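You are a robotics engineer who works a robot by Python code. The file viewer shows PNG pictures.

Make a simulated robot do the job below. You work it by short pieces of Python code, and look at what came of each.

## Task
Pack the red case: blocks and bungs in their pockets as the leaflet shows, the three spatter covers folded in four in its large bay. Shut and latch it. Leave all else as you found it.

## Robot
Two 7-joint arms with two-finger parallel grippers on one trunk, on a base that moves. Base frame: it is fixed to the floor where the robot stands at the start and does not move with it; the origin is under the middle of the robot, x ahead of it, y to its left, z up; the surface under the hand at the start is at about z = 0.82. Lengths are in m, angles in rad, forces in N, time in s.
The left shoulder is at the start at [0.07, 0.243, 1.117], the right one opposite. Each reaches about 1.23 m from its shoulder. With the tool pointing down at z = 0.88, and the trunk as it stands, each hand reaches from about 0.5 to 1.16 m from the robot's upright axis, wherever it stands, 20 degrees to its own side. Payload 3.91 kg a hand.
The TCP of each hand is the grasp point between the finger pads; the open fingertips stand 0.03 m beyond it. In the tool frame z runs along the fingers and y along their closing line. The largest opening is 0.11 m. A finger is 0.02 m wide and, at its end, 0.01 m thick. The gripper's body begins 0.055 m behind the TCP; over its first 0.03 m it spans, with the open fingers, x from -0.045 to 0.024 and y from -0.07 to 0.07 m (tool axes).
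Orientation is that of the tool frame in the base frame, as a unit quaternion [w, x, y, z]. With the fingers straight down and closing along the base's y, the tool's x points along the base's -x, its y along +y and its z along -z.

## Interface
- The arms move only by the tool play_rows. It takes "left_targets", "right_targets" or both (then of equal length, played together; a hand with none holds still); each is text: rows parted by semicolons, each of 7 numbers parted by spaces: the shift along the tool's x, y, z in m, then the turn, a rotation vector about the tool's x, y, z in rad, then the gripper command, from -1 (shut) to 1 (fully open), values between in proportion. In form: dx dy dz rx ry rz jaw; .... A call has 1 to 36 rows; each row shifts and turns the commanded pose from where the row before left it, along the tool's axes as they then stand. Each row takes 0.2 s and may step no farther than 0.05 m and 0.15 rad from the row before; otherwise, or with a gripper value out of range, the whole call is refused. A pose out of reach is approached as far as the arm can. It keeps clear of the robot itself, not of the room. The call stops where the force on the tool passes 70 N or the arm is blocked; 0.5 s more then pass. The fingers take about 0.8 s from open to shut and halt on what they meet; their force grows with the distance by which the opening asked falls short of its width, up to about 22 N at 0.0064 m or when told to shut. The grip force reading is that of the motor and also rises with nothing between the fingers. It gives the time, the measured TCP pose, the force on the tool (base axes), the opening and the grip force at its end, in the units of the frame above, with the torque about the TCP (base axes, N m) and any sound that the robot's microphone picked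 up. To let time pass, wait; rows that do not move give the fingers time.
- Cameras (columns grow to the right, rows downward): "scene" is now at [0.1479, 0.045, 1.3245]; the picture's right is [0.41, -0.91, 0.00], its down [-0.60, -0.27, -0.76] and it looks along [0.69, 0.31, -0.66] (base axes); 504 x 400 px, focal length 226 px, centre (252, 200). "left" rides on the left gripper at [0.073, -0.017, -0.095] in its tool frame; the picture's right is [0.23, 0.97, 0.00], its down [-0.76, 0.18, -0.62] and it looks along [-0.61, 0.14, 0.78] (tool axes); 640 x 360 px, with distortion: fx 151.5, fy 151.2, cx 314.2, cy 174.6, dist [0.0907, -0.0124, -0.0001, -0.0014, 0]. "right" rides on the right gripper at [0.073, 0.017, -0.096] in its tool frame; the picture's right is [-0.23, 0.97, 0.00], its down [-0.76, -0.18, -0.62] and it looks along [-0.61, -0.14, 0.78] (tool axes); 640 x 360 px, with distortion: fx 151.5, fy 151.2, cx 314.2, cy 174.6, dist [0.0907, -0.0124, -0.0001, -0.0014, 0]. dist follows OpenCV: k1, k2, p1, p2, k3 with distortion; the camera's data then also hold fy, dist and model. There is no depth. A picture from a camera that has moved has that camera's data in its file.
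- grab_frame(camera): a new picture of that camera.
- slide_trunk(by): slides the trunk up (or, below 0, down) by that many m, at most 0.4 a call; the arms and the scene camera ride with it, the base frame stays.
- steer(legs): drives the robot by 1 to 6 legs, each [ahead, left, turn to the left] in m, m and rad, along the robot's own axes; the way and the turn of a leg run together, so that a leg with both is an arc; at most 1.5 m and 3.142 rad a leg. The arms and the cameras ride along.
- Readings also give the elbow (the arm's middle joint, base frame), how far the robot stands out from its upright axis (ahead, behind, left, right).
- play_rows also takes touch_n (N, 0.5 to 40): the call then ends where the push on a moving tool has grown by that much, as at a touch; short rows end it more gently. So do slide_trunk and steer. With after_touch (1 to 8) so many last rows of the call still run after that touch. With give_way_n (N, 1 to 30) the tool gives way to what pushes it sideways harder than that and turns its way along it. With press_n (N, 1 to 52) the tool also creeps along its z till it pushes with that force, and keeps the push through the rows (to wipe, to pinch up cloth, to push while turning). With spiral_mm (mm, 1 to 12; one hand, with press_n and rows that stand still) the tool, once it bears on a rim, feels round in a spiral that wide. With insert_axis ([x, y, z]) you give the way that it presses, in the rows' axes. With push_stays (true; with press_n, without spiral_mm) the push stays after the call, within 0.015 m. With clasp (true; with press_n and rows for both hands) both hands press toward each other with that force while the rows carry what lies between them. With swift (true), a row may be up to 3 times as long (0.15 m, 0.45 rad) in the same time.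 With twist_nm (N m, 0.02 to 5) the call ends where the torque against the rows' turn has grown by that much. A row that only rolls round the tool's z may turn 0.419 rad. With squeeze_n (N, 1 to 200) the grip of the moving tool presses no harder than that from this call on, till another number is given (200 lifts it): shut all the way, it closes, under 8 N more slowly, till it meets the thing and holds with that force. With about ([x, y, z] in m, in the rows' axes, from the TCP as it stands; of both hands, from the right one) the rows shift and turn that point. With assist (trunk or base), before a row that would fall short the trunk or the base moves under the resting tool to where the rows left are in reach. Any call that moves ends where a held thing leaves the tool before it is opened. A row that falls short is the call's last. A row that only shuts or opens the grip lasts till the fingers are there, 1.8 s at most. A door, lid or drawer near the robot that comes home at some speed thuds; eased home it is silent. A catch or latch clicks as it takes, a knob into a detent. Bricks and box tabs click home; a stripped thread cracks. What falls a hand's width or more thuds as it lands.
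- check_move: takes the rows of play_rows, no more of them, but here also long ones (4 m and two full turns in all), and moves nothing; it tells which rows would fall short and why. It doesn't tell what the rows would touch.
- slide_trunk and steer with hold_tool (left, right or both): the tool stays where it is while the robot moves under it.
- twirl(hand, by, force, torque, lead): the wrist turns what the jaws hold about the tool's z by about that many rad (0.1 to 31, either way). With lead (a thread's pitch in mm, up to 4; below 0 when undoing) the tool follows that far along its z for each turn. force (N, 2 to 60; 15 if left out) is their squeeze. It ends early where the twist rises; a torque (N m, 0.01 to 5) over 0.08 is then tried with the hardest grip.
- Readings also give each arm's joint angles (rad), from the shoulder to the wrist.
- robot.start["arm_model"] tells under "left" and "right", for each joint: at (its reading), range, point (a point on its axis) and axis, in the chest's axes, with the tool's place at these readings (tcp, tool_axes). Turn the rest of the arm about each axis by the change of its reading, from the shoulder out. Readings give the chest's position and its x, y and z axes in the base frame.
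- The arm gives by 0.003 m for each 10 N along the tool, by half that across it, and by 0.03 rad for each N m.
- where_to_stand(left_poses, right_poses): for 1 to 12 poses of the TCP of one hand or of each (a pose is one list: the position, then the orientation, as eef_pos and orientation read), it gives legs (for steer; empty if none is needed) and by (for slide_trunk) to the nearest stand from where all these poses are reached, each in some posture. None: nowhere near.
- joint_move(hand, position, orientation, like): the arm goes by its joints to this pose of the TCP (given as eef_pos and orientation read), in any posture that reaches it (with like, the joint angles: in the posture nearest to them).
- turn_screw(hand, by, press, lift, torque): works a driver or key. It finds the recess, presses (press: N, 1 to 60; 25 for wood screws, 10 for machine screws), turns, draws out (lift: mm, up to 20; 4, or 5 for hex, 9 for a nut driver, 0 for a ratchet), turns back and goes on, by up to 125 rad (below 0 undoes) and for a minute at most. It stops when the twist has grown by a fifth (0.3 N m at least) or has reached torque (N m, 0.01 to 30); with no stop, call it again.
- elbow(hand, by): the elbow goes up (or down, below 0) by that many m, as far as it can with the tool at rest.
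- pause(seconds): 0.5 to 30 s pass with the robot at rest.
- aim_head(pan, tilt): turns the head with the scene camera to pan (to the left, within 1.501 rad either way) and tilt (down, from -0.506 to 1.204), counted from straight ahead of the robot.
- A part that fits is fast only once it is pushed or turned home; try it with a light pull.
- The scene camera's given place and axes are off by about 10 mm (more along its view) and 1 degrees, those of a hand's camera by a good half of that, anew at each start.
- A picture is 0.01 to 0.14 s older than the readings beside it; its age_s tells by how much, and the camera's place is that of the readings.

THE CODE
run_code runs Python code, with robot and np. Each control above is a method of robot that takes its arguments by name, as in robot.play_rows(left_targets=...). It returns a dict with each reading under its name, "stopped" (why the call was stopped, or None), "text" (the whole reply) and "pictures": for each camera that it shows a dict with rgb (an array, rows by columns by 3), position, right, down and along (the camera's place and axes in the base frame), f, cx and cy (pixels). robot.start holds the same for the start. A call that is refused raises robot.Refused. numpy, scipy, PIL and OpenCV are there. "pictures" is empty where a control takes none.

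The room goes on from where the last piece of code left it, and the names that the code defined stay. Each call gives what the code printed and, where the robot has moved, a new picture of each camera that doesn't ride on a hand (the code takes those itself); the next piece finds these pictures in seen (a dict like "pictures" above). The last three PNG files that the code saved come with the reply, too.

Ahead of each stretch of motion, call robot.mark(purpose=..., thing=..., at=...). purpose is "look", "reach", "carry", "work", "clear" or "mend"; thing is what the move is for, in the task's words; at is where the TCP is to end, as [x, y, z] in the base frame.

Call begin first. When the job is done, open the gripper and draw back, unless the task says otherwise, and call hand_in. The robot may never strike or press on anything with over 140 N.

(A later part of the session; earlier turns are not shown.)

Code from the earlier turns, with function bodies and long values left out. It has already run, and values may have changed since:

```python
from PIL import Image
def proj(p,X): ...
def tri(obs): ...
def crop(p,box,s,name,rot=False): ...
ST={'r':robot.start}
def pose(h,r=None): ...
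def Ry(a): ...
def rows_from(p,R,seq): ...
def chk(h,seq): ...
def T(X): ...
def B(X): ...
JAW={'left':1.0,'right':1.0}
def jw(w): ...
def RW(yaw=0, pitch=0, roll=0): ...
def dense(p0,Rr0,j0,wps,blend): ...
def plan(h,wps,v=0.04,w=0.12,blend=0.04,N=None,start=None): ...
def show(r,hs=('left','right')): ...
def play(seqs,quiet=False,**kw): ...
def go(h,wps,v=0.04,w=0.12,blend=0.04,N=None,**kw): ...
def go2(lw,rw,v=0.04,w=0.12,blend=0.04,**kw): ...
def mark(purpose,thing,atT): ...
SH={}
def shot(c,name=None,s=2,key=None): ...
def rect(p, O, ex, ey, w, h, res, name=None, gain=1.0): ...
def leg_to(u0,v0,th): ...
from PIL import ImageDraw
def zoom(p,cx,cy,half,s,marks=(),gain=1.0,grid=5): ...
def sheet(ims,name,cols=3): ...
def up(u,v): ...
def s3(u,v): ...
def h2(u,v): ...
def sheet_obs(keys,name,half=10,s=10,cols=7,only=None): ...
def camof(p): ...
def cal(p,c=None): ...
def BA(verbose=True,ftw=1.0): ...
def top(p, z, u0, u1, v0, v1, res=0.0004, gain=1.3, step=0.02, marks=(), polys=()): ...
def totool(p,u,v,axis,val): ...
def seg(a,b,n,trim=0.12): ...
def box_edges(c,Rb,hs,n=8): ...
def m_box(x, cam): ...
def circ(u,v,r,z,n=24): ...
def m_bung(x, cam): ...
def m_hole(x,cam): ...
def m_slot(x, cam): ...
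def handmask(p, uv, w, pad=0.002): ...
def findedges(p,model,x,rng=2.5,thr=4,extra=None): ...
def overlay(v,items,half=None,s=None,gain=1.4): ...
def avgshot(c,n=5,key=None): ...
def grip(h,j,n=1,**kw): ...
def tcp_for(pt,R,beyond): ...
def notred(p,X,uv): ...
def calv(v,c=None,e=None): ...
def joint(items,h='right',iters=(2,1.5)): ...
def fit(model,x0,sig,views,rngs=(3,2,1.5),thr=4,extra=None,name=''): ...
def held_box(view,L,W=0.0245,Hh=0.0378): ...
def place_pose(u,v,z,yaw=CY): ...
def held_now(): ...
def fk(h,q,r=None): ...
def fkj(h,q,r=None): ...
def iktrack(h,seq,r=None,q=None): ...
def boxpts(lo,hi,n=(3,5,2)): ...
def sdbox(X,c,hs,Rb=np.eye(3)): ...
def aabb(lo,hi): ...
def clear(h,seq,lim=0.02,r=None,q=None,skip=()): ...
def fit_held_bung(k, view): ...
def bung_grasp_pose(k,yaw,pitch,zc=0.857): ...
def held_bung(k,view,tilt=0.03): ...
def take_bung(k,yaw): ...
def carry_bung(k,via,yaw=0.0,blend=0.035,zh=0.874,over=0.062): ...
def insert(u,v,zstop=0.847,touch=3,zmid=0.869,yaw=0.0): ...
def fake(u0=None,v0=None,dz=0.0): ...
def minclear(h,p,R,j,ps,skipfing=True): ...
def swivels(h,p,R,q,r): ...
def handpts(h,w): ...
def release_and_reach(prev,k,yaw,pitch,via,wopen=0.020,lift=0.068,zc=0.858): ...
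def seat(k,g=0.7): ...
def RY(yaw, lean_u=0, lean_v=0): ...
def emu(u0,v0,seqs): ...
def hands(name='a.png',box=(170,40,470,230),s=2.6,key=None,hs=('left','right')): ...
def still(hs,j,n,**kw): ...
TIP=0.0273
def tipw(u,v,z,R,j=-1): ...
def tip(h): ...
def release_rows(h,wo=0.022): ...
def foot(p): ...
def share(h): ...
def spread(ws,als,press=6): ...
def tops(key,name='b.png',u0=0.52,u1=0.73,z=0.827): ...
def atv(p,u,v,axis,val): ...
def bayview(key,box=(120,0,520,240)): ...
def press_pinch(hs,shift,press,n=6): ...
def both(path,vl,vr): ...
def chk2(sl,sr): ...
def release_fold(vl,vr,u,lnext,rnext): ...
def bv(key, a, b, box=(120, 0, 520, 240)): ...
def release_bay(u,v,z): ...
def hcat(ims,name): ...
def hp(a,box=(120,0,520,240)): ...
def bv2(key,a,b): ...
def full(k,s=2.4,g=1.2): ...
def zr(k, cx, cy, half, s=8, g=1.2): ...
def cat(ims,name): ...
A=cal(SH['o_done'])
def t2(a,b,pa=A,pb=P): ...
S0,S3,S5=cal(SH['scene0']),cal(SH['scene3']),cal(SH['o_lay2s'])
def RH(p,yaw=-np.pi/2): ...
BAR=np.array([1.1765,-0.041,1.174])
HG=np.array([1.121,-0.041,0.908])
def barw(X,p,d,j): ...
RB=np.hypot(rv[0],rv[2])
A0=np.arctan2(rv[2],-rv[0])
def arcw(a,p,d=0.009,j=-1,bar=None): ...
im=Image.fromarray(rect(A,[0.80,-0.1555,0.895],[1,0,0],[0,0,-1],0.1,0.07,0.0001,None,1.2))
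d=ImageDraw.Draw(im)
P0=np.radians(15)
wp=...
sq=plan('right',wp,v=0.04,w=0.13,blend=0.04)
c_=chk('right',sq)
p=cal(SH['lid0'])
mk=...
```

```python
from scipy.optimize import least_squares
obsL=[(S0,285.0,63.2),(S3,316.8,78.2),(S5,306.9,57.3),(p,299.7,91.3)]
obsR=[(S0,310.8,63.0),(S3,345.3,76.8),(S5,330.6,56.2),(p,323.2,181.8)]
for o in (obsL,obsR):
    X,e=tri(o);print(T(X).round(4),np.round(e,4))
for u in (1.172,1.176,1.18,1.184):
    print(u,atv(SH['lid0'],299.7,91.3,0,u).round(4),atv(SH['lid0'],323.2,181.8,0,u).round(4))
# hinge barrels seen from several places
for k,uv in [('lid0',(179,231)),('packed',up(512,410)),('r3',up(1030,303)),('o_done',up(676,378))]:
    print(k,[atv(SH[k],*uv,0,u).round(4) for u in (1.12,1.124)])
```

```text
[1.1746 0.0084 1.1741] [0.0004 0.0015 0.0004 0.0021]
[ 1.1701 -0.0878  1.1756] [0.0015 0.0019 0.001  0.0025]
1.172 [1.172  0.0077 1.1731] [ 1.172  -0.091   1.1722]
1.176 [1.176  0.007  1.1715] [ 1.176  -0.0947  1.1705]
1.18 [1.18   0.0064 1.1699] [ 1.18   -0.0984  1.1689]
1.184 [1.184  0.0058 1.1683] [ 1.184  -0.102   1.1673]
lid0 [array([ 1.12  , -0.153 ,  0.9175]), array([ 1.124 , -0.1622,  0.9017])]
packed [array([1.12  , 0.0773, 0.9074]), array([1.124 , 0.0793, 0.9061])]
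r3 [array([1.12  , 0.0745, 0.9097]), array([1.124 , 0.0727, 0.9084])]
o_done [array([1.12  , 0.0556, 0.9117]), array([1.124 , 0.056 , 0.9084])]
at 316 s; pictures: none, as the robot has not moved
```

```python
BAR=np.array([1.1735,-0.0415,1.173]);HG=np.array([1.122,-0.0415,0.908])
sq=plan('right',[barw(BAR,P0,0.0095,jw(0.02))],v=0.01)
clear('right',sq,0.02)
r=play({'right':sq},touch_n=4)
print(r['text'][:600])
if not r['stopped']:
    r=robot.play_rows(right_targets='0 0 0 0 0 0 -1',squeeze_n=10);ST['r']=r;JAW['right']=-1;show(r,['right'])
p=avgshot('right',4,'lid1')
zoom(p,310,160,80,6,gain=1.2).save('a.png')
```

```text
right 6 rows; near: {('fing', 'wall'): (0.0077, 5), ('fing', 'lid'): (-0.0039, 4)} ik err 0.0001 elbow [ 0.5089 -0.2449  1.1866] q [ 1.36  0.74 -1.26  1.27 -2.69  0.61 -0.62]
right T [ 1.156  -0.0412  1.178 ] z-axis [ 0.9659  0.0076 -0.2586] y [0.2586 0.0011 0.966 ] F [0.4794 0.9001 0.5   ] w 0.0213 gf 0.2 q [1.351, 0.745, -1.253, 1.276, -2.683, 0.597, -0.623]
stopped: None | clock: 317.9 / right joints allow a turn about the tool's z of: [4.538, -3.142]
clock: 317.9
left_eef_pos: [0.2097, 1.1072, 1.0272]
left_orientation: [0.003, 0.334, 0.943, 0.002]
left_force: [0.2, -0.2, 0.5]
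left_ft_torque: [0.04, 0.03, 0.01]
left_width: 0.1095
left_gripper_force: 0.1
left_joint angles: [1.304, 1.787, -1.438, 2.101, 1.55, -1.417, -0.644]
left_elbow: [-0.295, 1.083, 1.293]
right_eef_pos: [1.1189, 0.2933, 1.178]
right_orientation: [0.361, 0.471, 0.638, 0.49]
right_force: [0.2, 1.0, 0.5]
right_ft_torque: [-0.05, 0.07, -0.12]
right_width: 0.0213
right_gripper_force: 0.2
right_joint angles: [1.351, 0.745, -1.253, 1.276, -2.683, 0.597, -0.623]
right_elbow: [0.5
right T [ 1.1556 -0.0414  1.1781] z-axis [ 0.965   0.006  -0.2622] y [ 0.2622 -0.0017  0.965 ] F [-0.1528  0.8813  1.7   ] w 0.0101 gf 11.3 q [1.351, 0.745, -1.253, 1.276, -2.679, 0.6, -0.625]
stopped: None | clock: 319.1 / right joints allow a turn about the tool's z of: [4.538, -3.142]
at 319 s; pictures: scene, a.png
```

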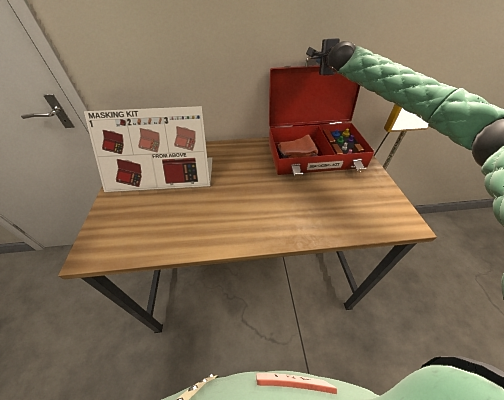

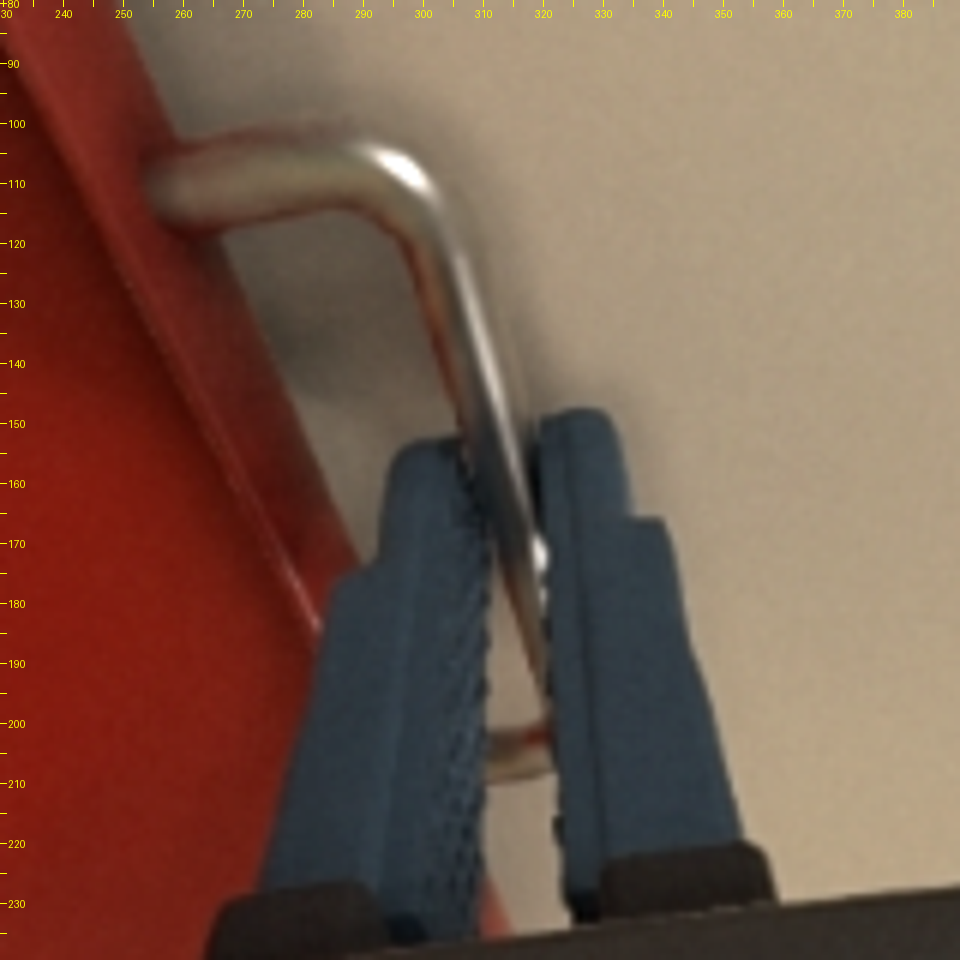

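```python
def bar_depth(key,uv):
    X=atv(SH[key],*uv,1,0.0075);pp,R=pose('right');return X.round(4),((B(X)-pp)@R).round(4)
print(bar_depth('lid1',(299.3,104.5)),'tip',TIP)
print(atv(SH['lid1'],299.3,104.5,0,1.1735))
pp,R=pose('right');D0=0.0095
G0=T(pp+(TIP-D0)*R[:,2]);print(G0)
rv=G0-HG;RB=np.hypot(rv[0],rv[2]);A0=np.arctan2(rv[2],-rv[0]);print(RB,np.degrees(A0))
P1=np.radians(38);A1=np.radians(1.5)
def arcp(a,d=D0,rb=None):
    f=(A0-a)/(A0-A1);rb=rb or RB
    return barw(HG+[-rb*np.cos(a),0,rb*np.sin(a)],P0+(P1-P0)*f,d,-1)
def ease(a0,a1,step):
    n=int(np.ceil(abs(a1-a0)/step+1.5));w=np.ones(n);w[0]=w[-1]=0.4;w[1]=w[-2]=0.85
    return a0+(a1-a0)*np.cumsum(w)/w.sum()
sq=[arcp(a) for a in ease(A0,np.radians(55),np.radians(4.5))]
c_=chk('right',sq+[arcp(a) for a in ease(np.radians(55),A1,np.radians(4.5))]);print(c_)
if c_.startswith('every'):
    mark('work','lid of the red case',T(arcp(A1)[0]))
    r=play({'right':sq})
    p=avgshot('right',4,'lid2');s=avgshot('scene',6,'lid2s')
    cat([zoom(p,310,160,80,5,gain=1.2),zoom(s,320,115,65,6,gain=1.1)],'a.png')
```

```text
(array([1.1703, 0.0075, 1.1743]), array([0.0488, 0.0001, 0.0155])) tip 0.0273
[1.1735 0.0068 1.1729]
[ 1.1728 -0.0413  1.1734]
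0.27024533413794033 100.82873895162395
every row is in reach
right T [ 0.9495 -0.041   1.1363] z-axis [ 0.9029 -0.0017 -0.4299] y [ 0.4299 -0.0005  0.9029] F [-2.4606  1.8883  2.3   ] w 0.0098 gf 11.7 q [1.269, 1.051, -1.267, 1.836, -2.618, 0.892, -0.508]
stopped: None | clock: 321.9 / right joints allow a turn about the tool's z of: [4.538, -3.316]
at 322 s; pictures: scene, a.png
```

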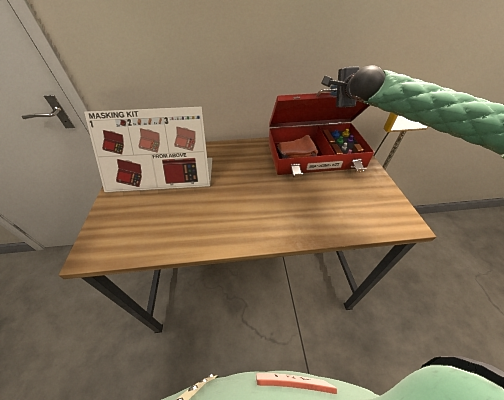

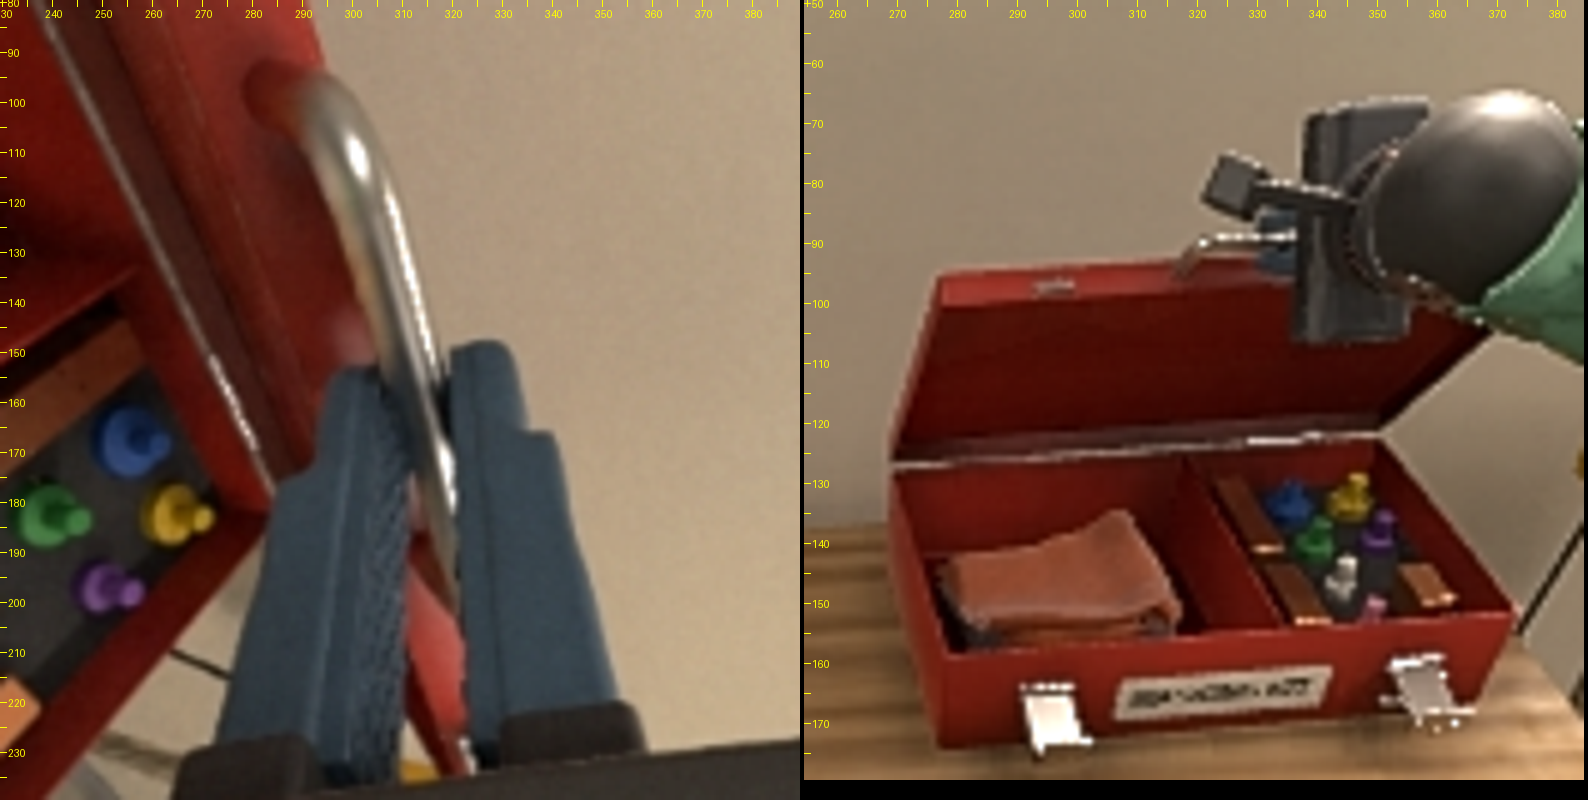

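```python
p2=cal(SH['lid2']);pp,R=pose('right')
ims=[]
mk=[]
for dz in (0.012,0.0155,0.019,0.0225):
    mk+=list(proj(p2,pp+np.array([[0.049,0,dz],[0.04,0,dz]])@R.T))
print(np.array(mk).round(1))
cat([zoom(SH['lid2'],300,115,32,12,marks=mk,gain=1.2),zoom(SH['lid1'],300,115,32,12,marks=mk,gain=1.2)],'a.png')
```

```text
[[298.3 106. ]
 [302.5 121. ]
 [298.7 104.5]
 [302.8 119.2]
 [299.2 103. ]
 [303.2 117.4]
 [299.6 101.6]
 [303.5 115.8]]
at 322 s; pictures: a.png
```

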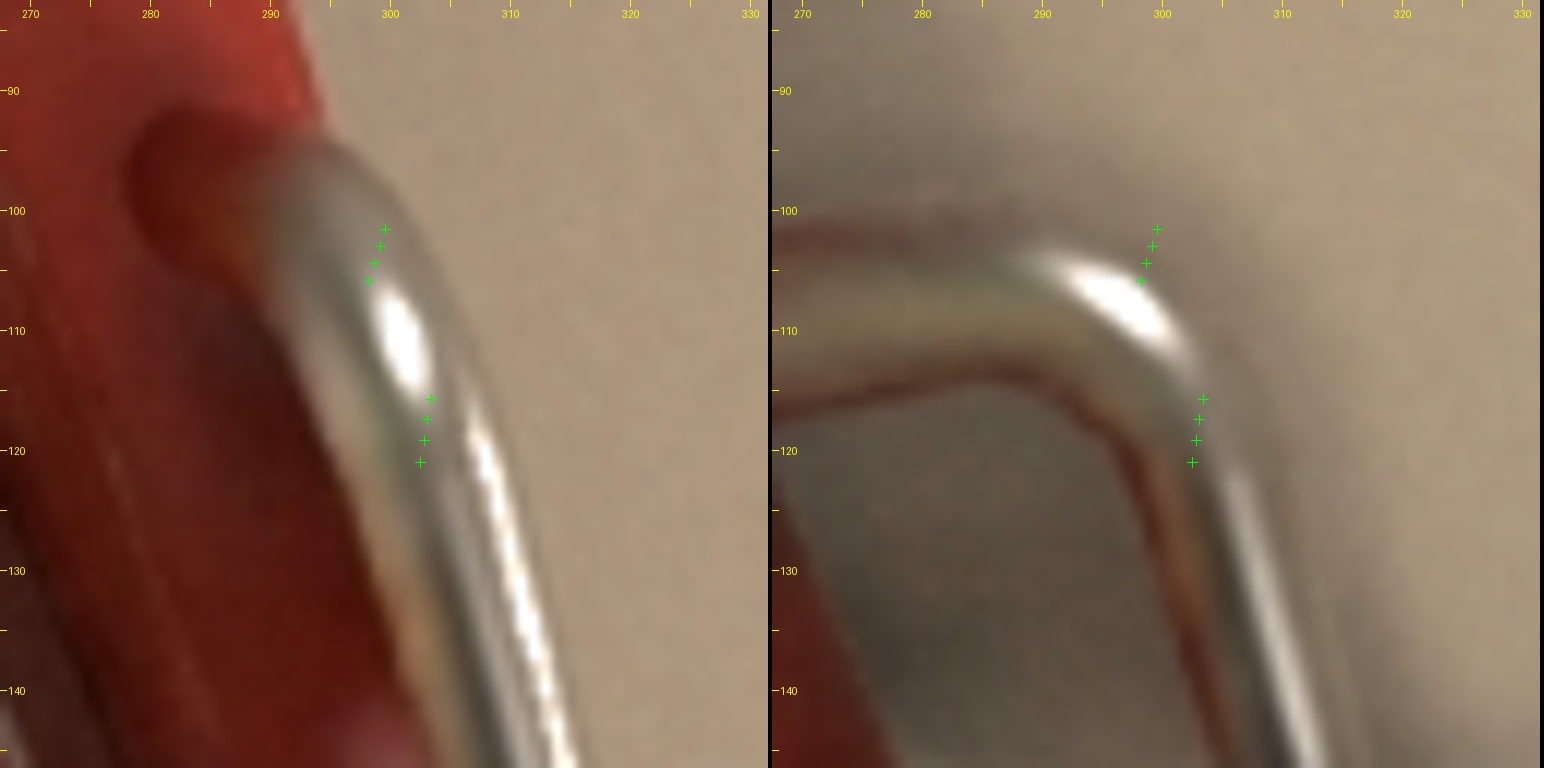

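```python
sq=[arcp(a,D0+0.001) for a in ease(np.radians(55),np.radians(7),np.radians(4.5))]
r=play({'right':sq})
if not r['stopped']:
    sq=[arcp(a,D0+0.001) for a in np.radians([6,5,4,3.2,2.5,1.9,1.4,0.9,0.4])]
    r=play({'right':sq},touch_n=5)
    print([l for l in r['text'].split('\n') if 'sound' in l or 'heard' in l])
p=avgshot('right',4,'lid3');s=avgshot('scene',6,'lid3s')
full('lid3').rotate(0).save('a.png');crop(s,(255,95,385,195),9,'b.png')
pp,R=pose('right');print(T(pp+(TIP-D0)*R[:,2]))
```

```text
right T [ 0.8414 -0.0416  0.9496] z-axis [ 0.8006 -0.0021 -0.5992] y [0.5992 0.0058 0.8006] F [ 0.0311  4.2719 -1.9   ] w 0.0098 gf 11.1 q [1.063, 1.141, -1.353, 1.974, -2.716, 0.894, -0.379]
stopped: None | clock: 324.8 / right joints allow a turn about the tool's z of: [4.538, -3.142]
right T [ 0.8396 -0.0417  0.9353] z-axis [ 0.7945  0.0033 -0.6073] y [0.6073 0.004  0.7945] F [ 2.7989  3.7532 -2.6   ] w 0.0098 gf 11.8 q [1.068, 1.141, -1.381, 1.965, -2.721, 0.874, -0.365]
stopped: stopped in row 5 (right hand): the force on the tool changed by as much as was asked; the commanded pose now lies on the row's line, as far along as the tool got | clock: 326.3 / right joints allow a turn about the tool's z of: [4.538, -3.142] / stopped in row 5 (right hand): the force on the tool changed by as much as was asked; the commanded pose now lies on the row's line, as far along as the tool got
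[]
[ 0.8538 -0.0416  0.9245]
at 326 s; pictures: scene, a.png, b.png
```

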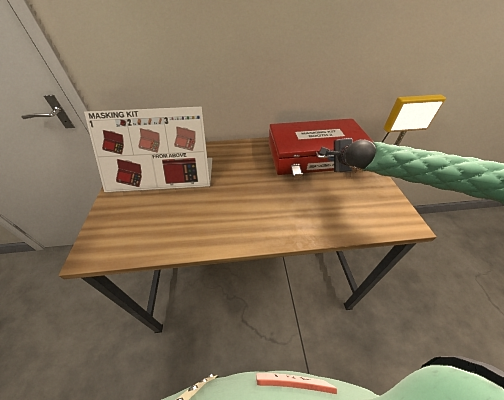

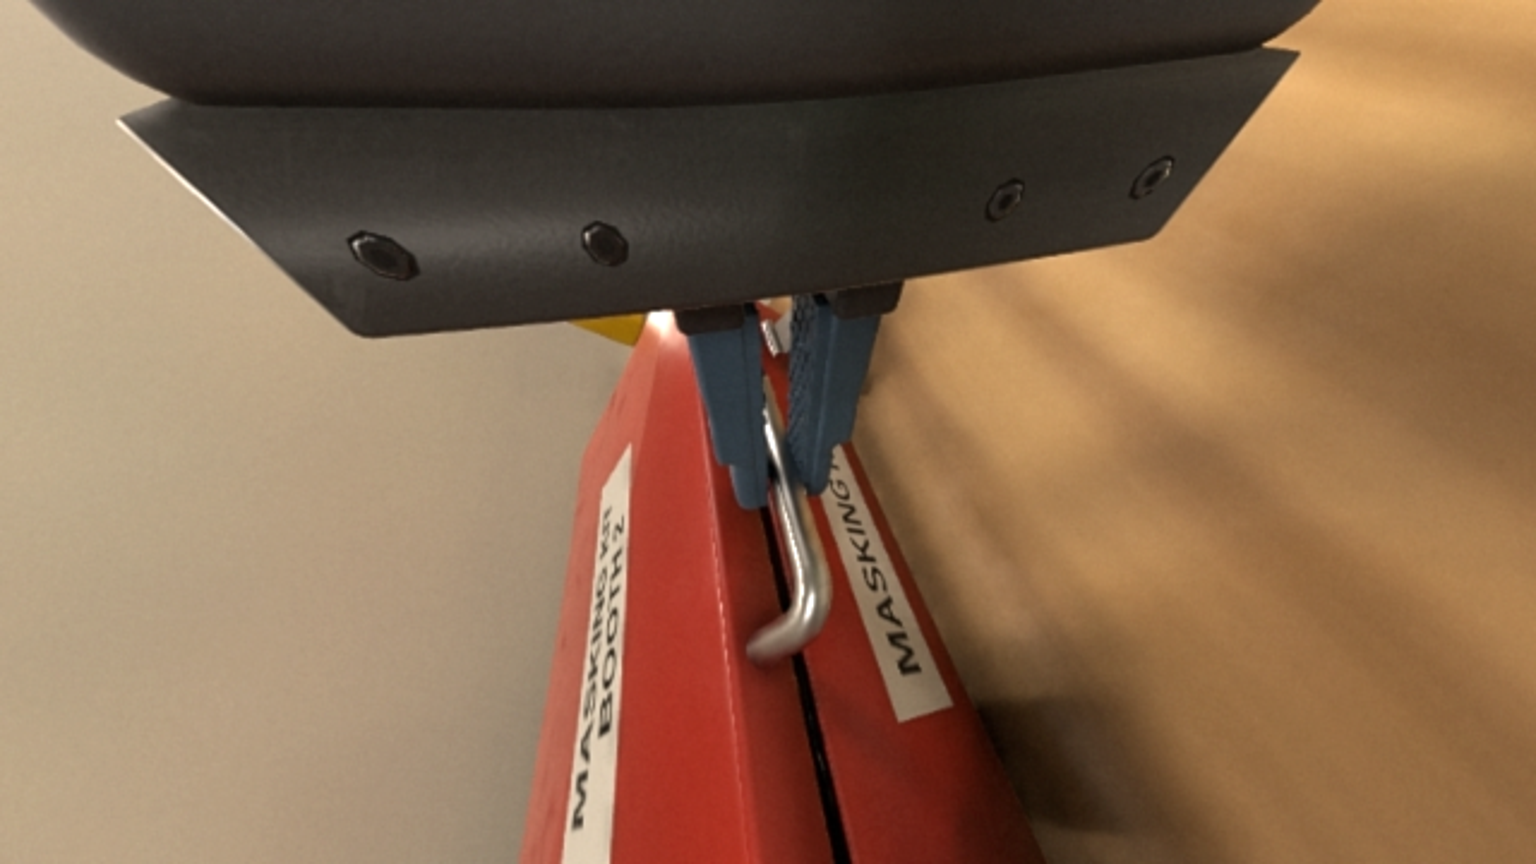

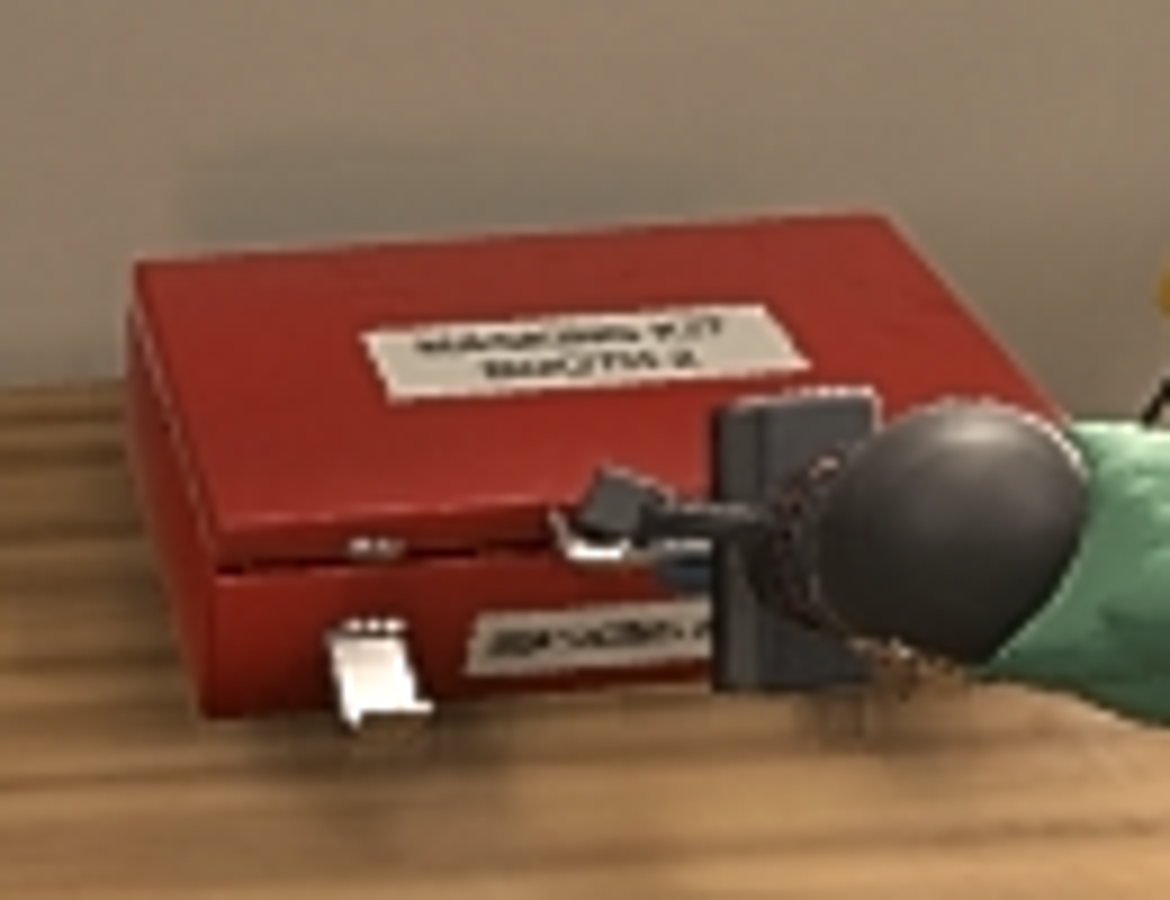

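```python
def front(key,u=0.884,v0=-0.26,v1=0.18,z0=0.82,z1=0.96,res=0.0003,g=1.4):
    im=Image.fromarray(rect(cal(SH[key]),[u,v1,z1],[0,-1,0],[0,0,-1],v1-v0,z1-z0,res,None,g));d=ImageDraw.Draw(im)
    for z in np.arange(np.ceil(z0/0.01)*0.01,z1,0.01):
        y=(z1-z)/res;d.text((2,y-5),'%.2f'%z,fill=(255,255,0))
        for v in np.arange(np.ceil(v0/0.02)*0.02,v1,0.02):
            x=(v1-v)/res;d.line([x-2,y,x+2,y],fill=(0,255,255))
    for v in np.arange(np.ceil(v0/0.02)*0.02,v1,0.02):d.text(((v1-v)/res-12,2),'%.2f'%v,fill=(255,255,0))
    return im
def vcat(ims,name):
    o=Image.new('RGB',(max(i.width for i in ims),sum(i.height+4 for i in ims)));y=0
    for i in ims:o.paste(i,(0,y));y+=i.height+4
    o.save(name)
vcat([front('lid3'),front('lid3s')],'a.png')
```

```text
at 326 s; pictures: a.png
```

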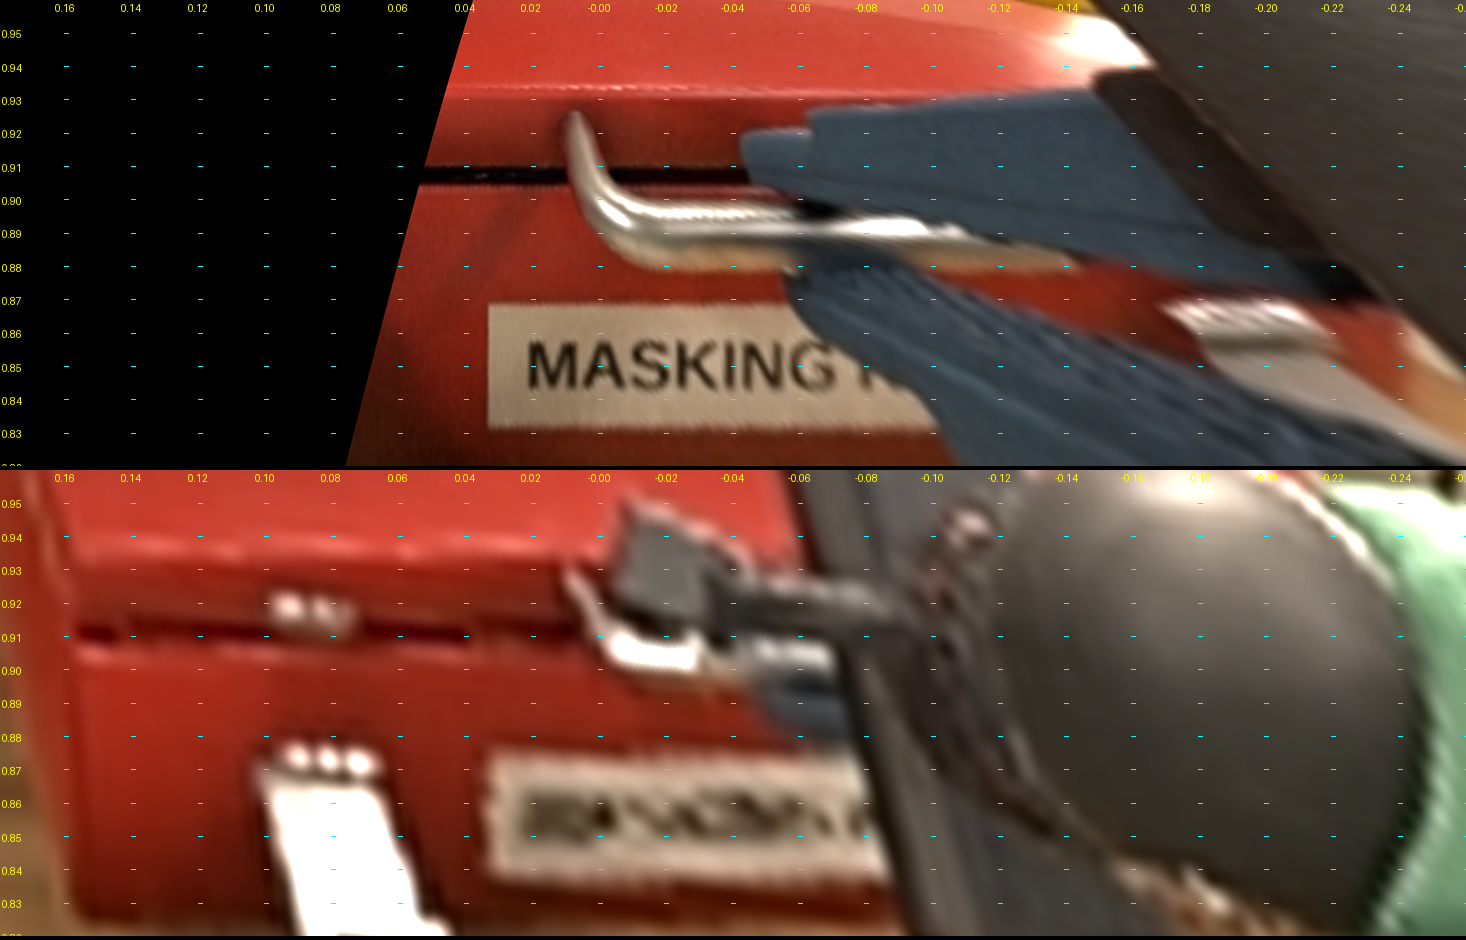

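```python
pp,R=pose('right')
sq=[(pp+B([0.0012*f,0,-0.0105*f]),R,-1) for f in (0.2,0.42,0.6,0.75,0.88,1.0)]
r=play({'right':sq},touch_n=7)
print([l for l in r['text'].split('\n') if 'sound' in l or 'heard' in l])
p=avgshot('right',4,'lid4');s=avgshot('scene',6,'lid4s')
vcat([front('lid4',0.882),front('lid4s',0.882)],'a.png')
pp,R=pose('right');print(T(pp+(TIP-D0)*R[:,2]),T(np.array(r['right_force'])))
```

```text
right T [ 0.8392 -0.0417  0.9283] z-axis [ 0.7944 -0.0005 -0.6074] y [0.6074 0.0027 0.7944] F [-0.0741  4.6168  3.6   ] w 0.0098 gf 11.7 q [1.056, 1.134, -1.379, 1.957, -2.737, 0.874, -0.358]
stopped: None | clock: 327.7 / right joints allow a turn about the tool's z of: [4.538, -3.142]
[]
[ 0.8534 -0.0417  0.9175] [-0.0741  4.6168  3.6   ]
at 328 s; pictures: scene, a.png
```

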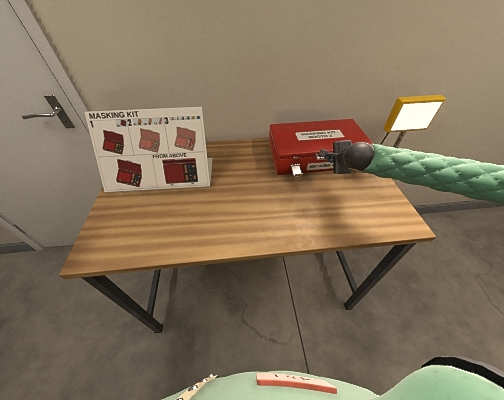

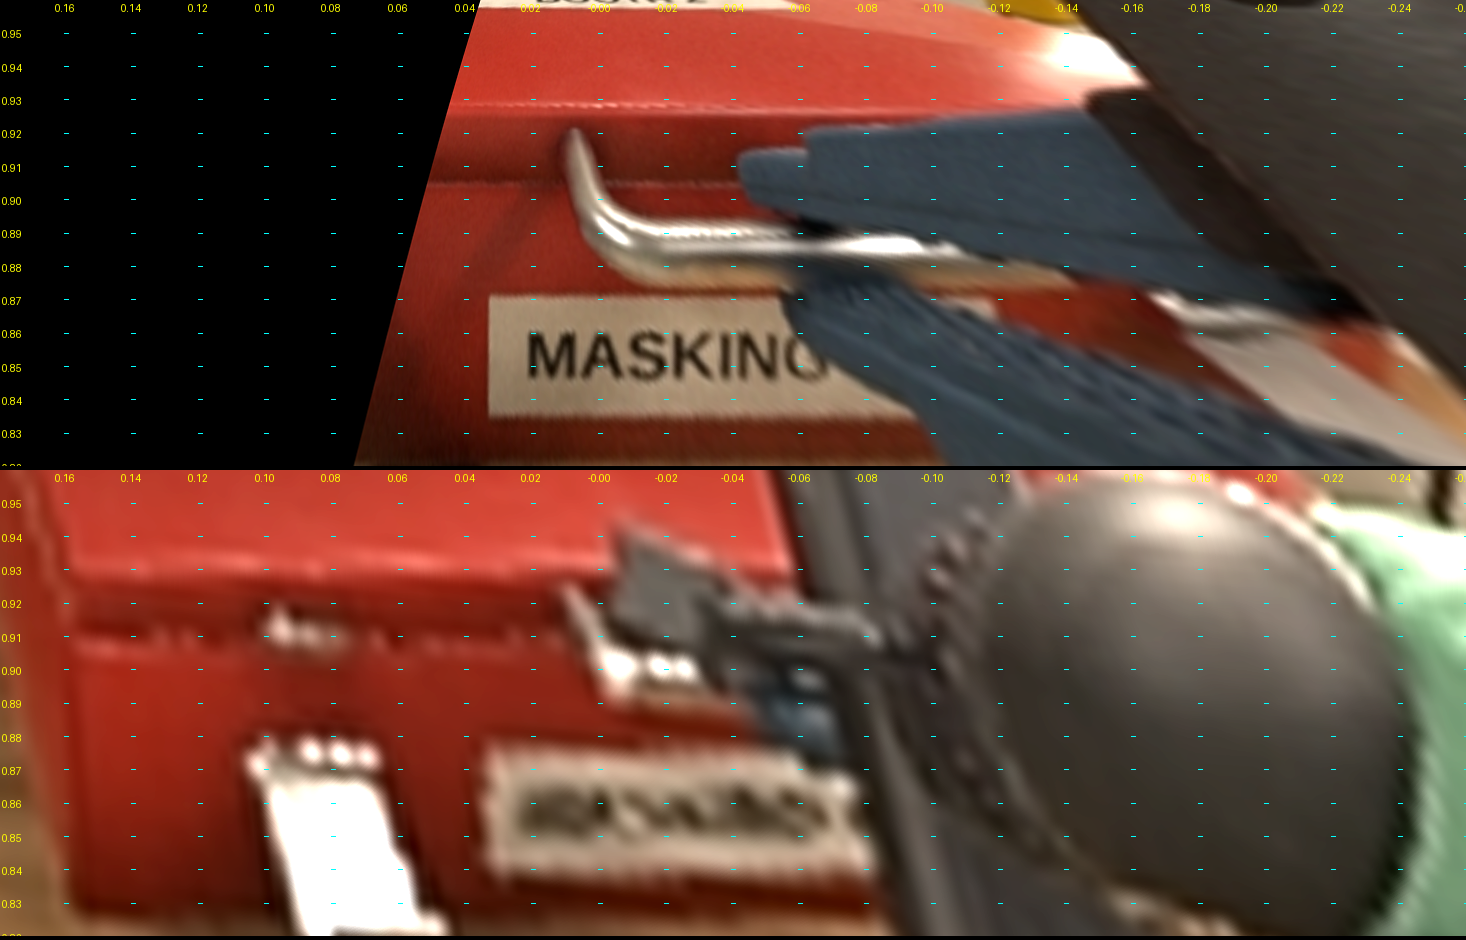

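```python
print('left hinge ends',atv(SH['packed'],497.5,73.5,2,0.8765).round(4),atv(SH['packed'],544,61,2,0.8765).round(4))
print('left plate edges',atv(SH['packed'],539,1,2,0.866).round(4),atv(SH['packed'],579,0.5,2,0.866).round(4))
LH=np.array([0.8765,0.8735]);TH0=np.radians(-8.6);KR,KT=0.0484,-0.0159
def Lpt(th,r,t): return LH+r*np.array([-np.cos(th),np.sin(th)])+t*np.array([np.sin(th),np.cos(th)])
PA,PB=np.radians(40),np.radians(72)
def latw(v,th,gap=0.0,ext=0.006,j=-1):
    f=np.clip((th-TH0)/(np.pi/2-TH0),0,1);p=PA+(PB-PA)*f
    K=Lpt(th,KR,KT);z=np.array([np.cos(p),-np.sin(p)]);y=np.array([np.sin(p),np.cos(p)])
    c=K+ext*z-(0.009+gap)*y
    return tipw(c[0],v,c[1],RH(p),j)
im=Image.new('RGB',(1100,900),'white');d=ImageDraw.Draw(im)
def px(X): return ((X[0]-0.78)*8000,(0.94-X[1])*7500)
d.line([px((0.78,0.8234)),px((0.92,0.8234))],fill='brown');d.line([px(q) for q in [(0.882,0.8234),(0.882,0.927),(0.92,0.927)]],fill='red')
for th,col in zip(np.radians([-8.6,20,45,70,90]),['black','blue','green','orange','purple']):
    d.line([px(Lpt(th,*q)) for q in [(0,0),(0.053,0),(0.053,0.015),(0.055,0.015),(0.055,-0.0025),(KR,-0.0025),(KR,KT),(KR-0.004,KT),(KR-0.004,-0.0025),(0,-0.0025)]],fill=col,width=2)
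    pp,R,_=latw(0,th)
    d.line([px(T(pp+R@[0,y,TIP+z])[[0,2]]) for y,z in [(0.0135,-0.05),(0.0135,-0.027),(0.009,-0.027),(0.009,0),(-0.009,0),(-0.009,-0.027),(-0.0135,-0.027),(-0.0135,-0.05)]],fill=col)
im.save('a.png')
VL,VR=0.0888,-0.1718
pp,R=pose('right')
sq=[(pp,R,jw(0.022)),(pp-0.002*R[:,2],R,jw(0.022))]
J0=JAW['right'];JAW['right']=jw(0.022)
wp=[(pp-0.04*R[:,2],R,jw(0.022)),tipw(0.795,0.035,0.905,RH(PA),jw(0.008)),latw(VL,TH0,0.005,-0.03),latw(VL,TH0,0.003,0.004)]
sq+=plan('right',wp,v=0.028,blend=0.025,start=sq[-1][:2]);JAW['right']=J0
sw=[latw(VL,th) for th in np.radians(np.arange(-4,91,7.8))]
tr=clear('right',sq+sw,0.02,skip=('lid',));print([round(t[0][4],2) for t in tr]);print(chk('right',sq+sw))
```

```text
left hinge ends [0.8739 0.0702 0.8765] [0.8746 0.1078 0.8765]
left plate edges [0.8226 0.0698 0.866 ] [0.8322 0.1037 0.866 ]
right 25 rows; near: {('fing', 'table'): (0.0041, 11), ('fing', 'c_front'): (0.019, 24), ('fing', 'latchL'): (-0.0138, 13)} ik err 0.0164 elbow [ 0.4506 -0.2917  1.1463] q [ 1.23  0.86 -1.39  1.82 -2.06  1.36 -0.61]
[np.float64(-2.73), np.float64(-2.73), np.float64(-2.72), np.float64(-2.72), np.float64(-2.73), np.float64(-2.75), np.float64(-2.77), np.float64(-2.8), np.float64(-2.84), np.float64(-2.86), np.float64(-2.86), np.float64(-2.86), np.float64(-2.83), np.float64(-2.76), np.float64(-2.69), np.float64(-2.62), np.float64(-2.55), np.float64(-2.48), np.float64(-2.41), np.float64(-2.34), np.float64(-2.28), np.float64(-2.22), np.float64(-2.16), np.float64(-2.11), np.float64(-2.06)]
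right hand would fall short: row 11 (row 11: joint 5 at its end (1 is at the shoulder); short by 0.004 m and 0.0 rad; another posture of the arm reaches the last pose; with assist the robot looks for a place from which the rows are in reach)
at 328 s; pictures: scene, a.png
```

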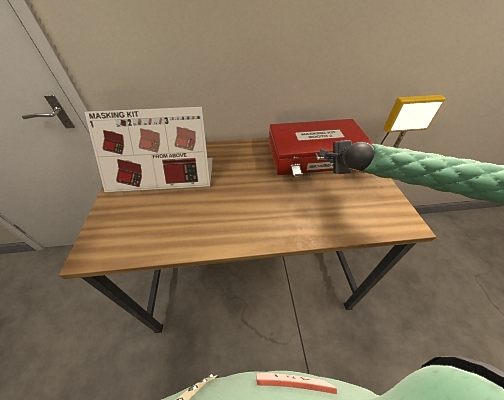

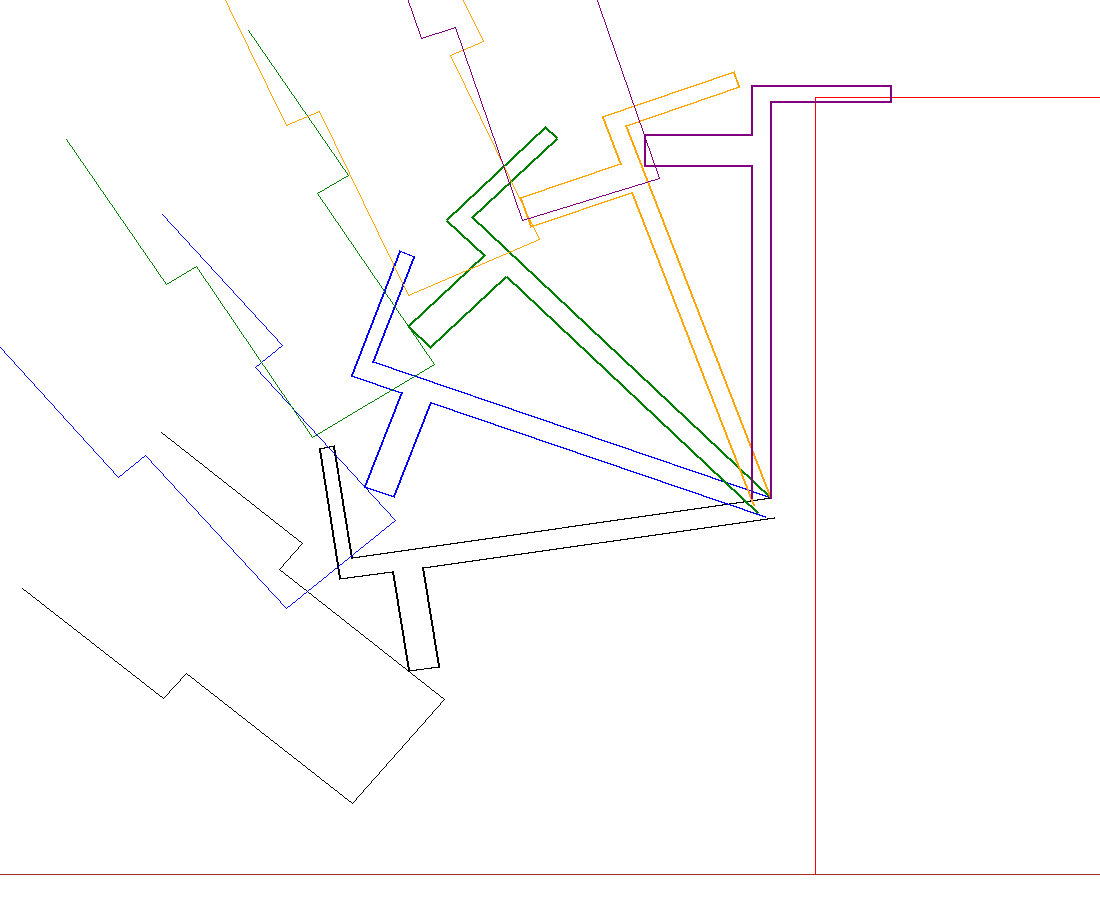

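```python
PA=np.radians(41)
def RL(p,sk): return RH(p)@Ry(sk)
def latw(v,th,gap=0.0,ext=0.006,j=-1,sk=0.0):
    f=np.clip((th-TH0)/(np.pi/2-TH0),0,1);p=PA+(PB-PA)*f
    K=Lpt(th,KR,KT);z=np.array([np.cos(p),-np.sin(p)]);y=np.array([np.sin(p),np.cos(p)])
    c=K+ext*z-(0.009+gap)*y
    return tipw(c[0],v,c[1],RL(p,sk*(1-f)),j)
print(T(RL(PA,0.22)[:,2]),T(RL(PA,0.22)[:,1]))
SK=0.24
pp,R=pose('right')
sq=[(pp,R,jw(0.022)),(pp-0.002*R[:,2],R,jw(0.022))]
J0=JAW['right'];JAW['right']=jw(0.022)
wp=[(pp-0.04*R[:,2],R,jw(0.022)),tipw(0.795,0.035,0.905,RL(PA,0.15),jw(0.008)),latw(VL-0.004,TH0,0.005,-0.028,sk=SK),latw(VL,TH0,0.003,0.004,sk=SK)]
sq+=plan('right',wp,v=0.028,blend=0.025,start=sq[-1][:2]);JAW['right']=J0
sw=[latw(VL,th,sk=SK) for th in np.radians(np.arange(-4,91,7.8))]
tr=clear('right',sq+sw,0.02,skip=('lid',));print([float(round(t[0][4],2)) for t in tr]);print(chk('right',sq+sw))
for s_ in sq: print(T(s_[0]+TIP*s_[1][:,2]).round(4),round(s_[2],2))
```

```text
[ 0.7365  0.2182 -0.6402] [0.6561 0.     0.7547]
right 25 rows; near: {('body', 'table'): (0.0171, 11), ('fing', 'table'): (0.0028, 11), ('fing', 'c_front'): (0.0189, 24), ('fing', 'latchL'): (-0.014, 11)} ik err 0.0001 elbow [ 0.4537 -0.2935  1.1623] q [ 1.28  0.87 -1.46  1.82 -2.04  1.33 -0.6 ]
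[-2.73, -2.73, -2.72, -2.72, -2.7, -2.69, -2.68, -2.69, -2.71, -2.73, -2.74, -2.74, -2.69, -2.63, -2.56, -2.5, -2.44, -2.38, -2.32, -2.27, -2.22, -2.17, -2.12, -2.08, -2.04]
every row is in reach
[ 0.8609 -0.0417  0.9117] -0.6
[ 0.8593 -0.0417  0.9129] -0.6
[ 0.8515 -0.0417  0.919 ] -0.6
[ 0.8342 -0.039   0.9301] -0.6
[ 0.8192 -0.0191  0.9268] -0.67
[0.8092 0.0033 0.9178] -0.75
[0.8001 0.0256 0.9079] -0.82
[0.7968 0.0466 0.8937] -0.89
[0.7985 0.0652 0.8767] -0.94
[0.8042 0.0819 0.8588] -1.0
[0.8184 0.0876 0.8448] -1.0
[0.8262 0.0888 0.8389] -1.0
at 328 s; pictures: scene
```

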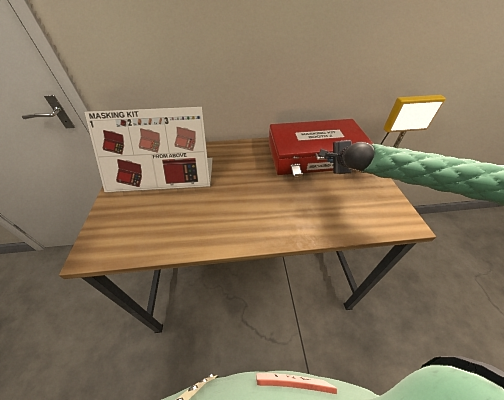

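```python
mark('clear','lid handle of the red case',T(sq[3][0]))
pp,R=pose('right')
s1=[(pp,R,jw(0.022)),(pp-0.002*R[:,2],R,jw(0.022))]
JAW['right']=jw(0.022)
wp=[(pp-0.04*R[:,2],R,jw(0.022)),tipw(0.795,0.035,0.905,RL(PA,0.15),jw(0.008)),latw(VL-0.002,TH0,0.005,-0.022,sk=SK)]
s1+=plan('right',wp,v=0.028,blend=0.025,start=s1[-1][:2])
s1=[(a+[0,0,0.0015],b,c) for a,b,c in s1]
mark('reach','left latch of the red case',T(latw(VL,TH0,0.003,0.004,sk=SK)[0]))
r=play({'right':s1})
print(tip('right'),T(s1[-1][0]+TIP*s1[-1][1][:,2]))
p=avgshot('right',4,'la0');s=avgshot('scene',6,'la0s')
def side(key,v,u0=0.78,u1=0.91,z0=0.815,z1=0.95,res=0.00016,th=None,g=1.3):
    im=Image.fromarray(rect(cal(SH[key]),[u0,v,z1],[1,0,0],[0,0,-1],u1-u0,z1-z0,res,None,g));d=ImageDraw.Draw(im)
    f=lambda X:((X[0]-u0)/res,(z1-X[1])/res)
    for u in np.arange(np.ceil(u0*100)/100,u1,0.01):
        d.text((f((u,0))[0]-10,2),'%.2f'%u,fill=(255,255,0))
        for z in np.arange(np.ceil(z0*100)/100,z1,0.01):
            x,y=f((u,z));d.point([(x,y),(x+1,y),(x,y+1),(x+1,y+1)],fill=(0,255,255))
    for z in np.arange(np.ceil(z0*100)/100,z1,0.01):d.text((2,f((0,z))[1]-5),'%.2f'%z,fill=(255,255,0))
    if th is not None:
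        d.line([f(Lpt(th,*q)) for q in [(0,0),(0.053,0),(0.053,0.015),(0.055,0.015),(0.055,-0.0025),(KR,-0.0025),(KR,KT),(KR-0.004,KT),(KR-0.004,-0.0025),(0,-0.0025)]],fill=(0,255,0))
    return im
cat([side('la0',VL+0.016,th=TH0),zoom(p,310,130,105,4,gain=1.2).rotate(90)],'a.png')
```

```text
right T [0.7876 0.0793 0.8717] z-axis [ 0.7346  0.235  -0.6365] y [ 0.6565 -0.0088  0.7543] F [0.5464 0.7755 0.1   ] w 0.0 gf 13.1 q [0.965, 1.052, -1.393, 2.028, -2.749, 0.78, -0.307]
stopped: None | clock: 331.0 / right joints allow a turn about the tool's z of: [4.887, -2.967]
[0.8076 0.0858 0.8543] [0.8052 0.0868 0.8559]
at 331 s; pictures: scene, a.png
```

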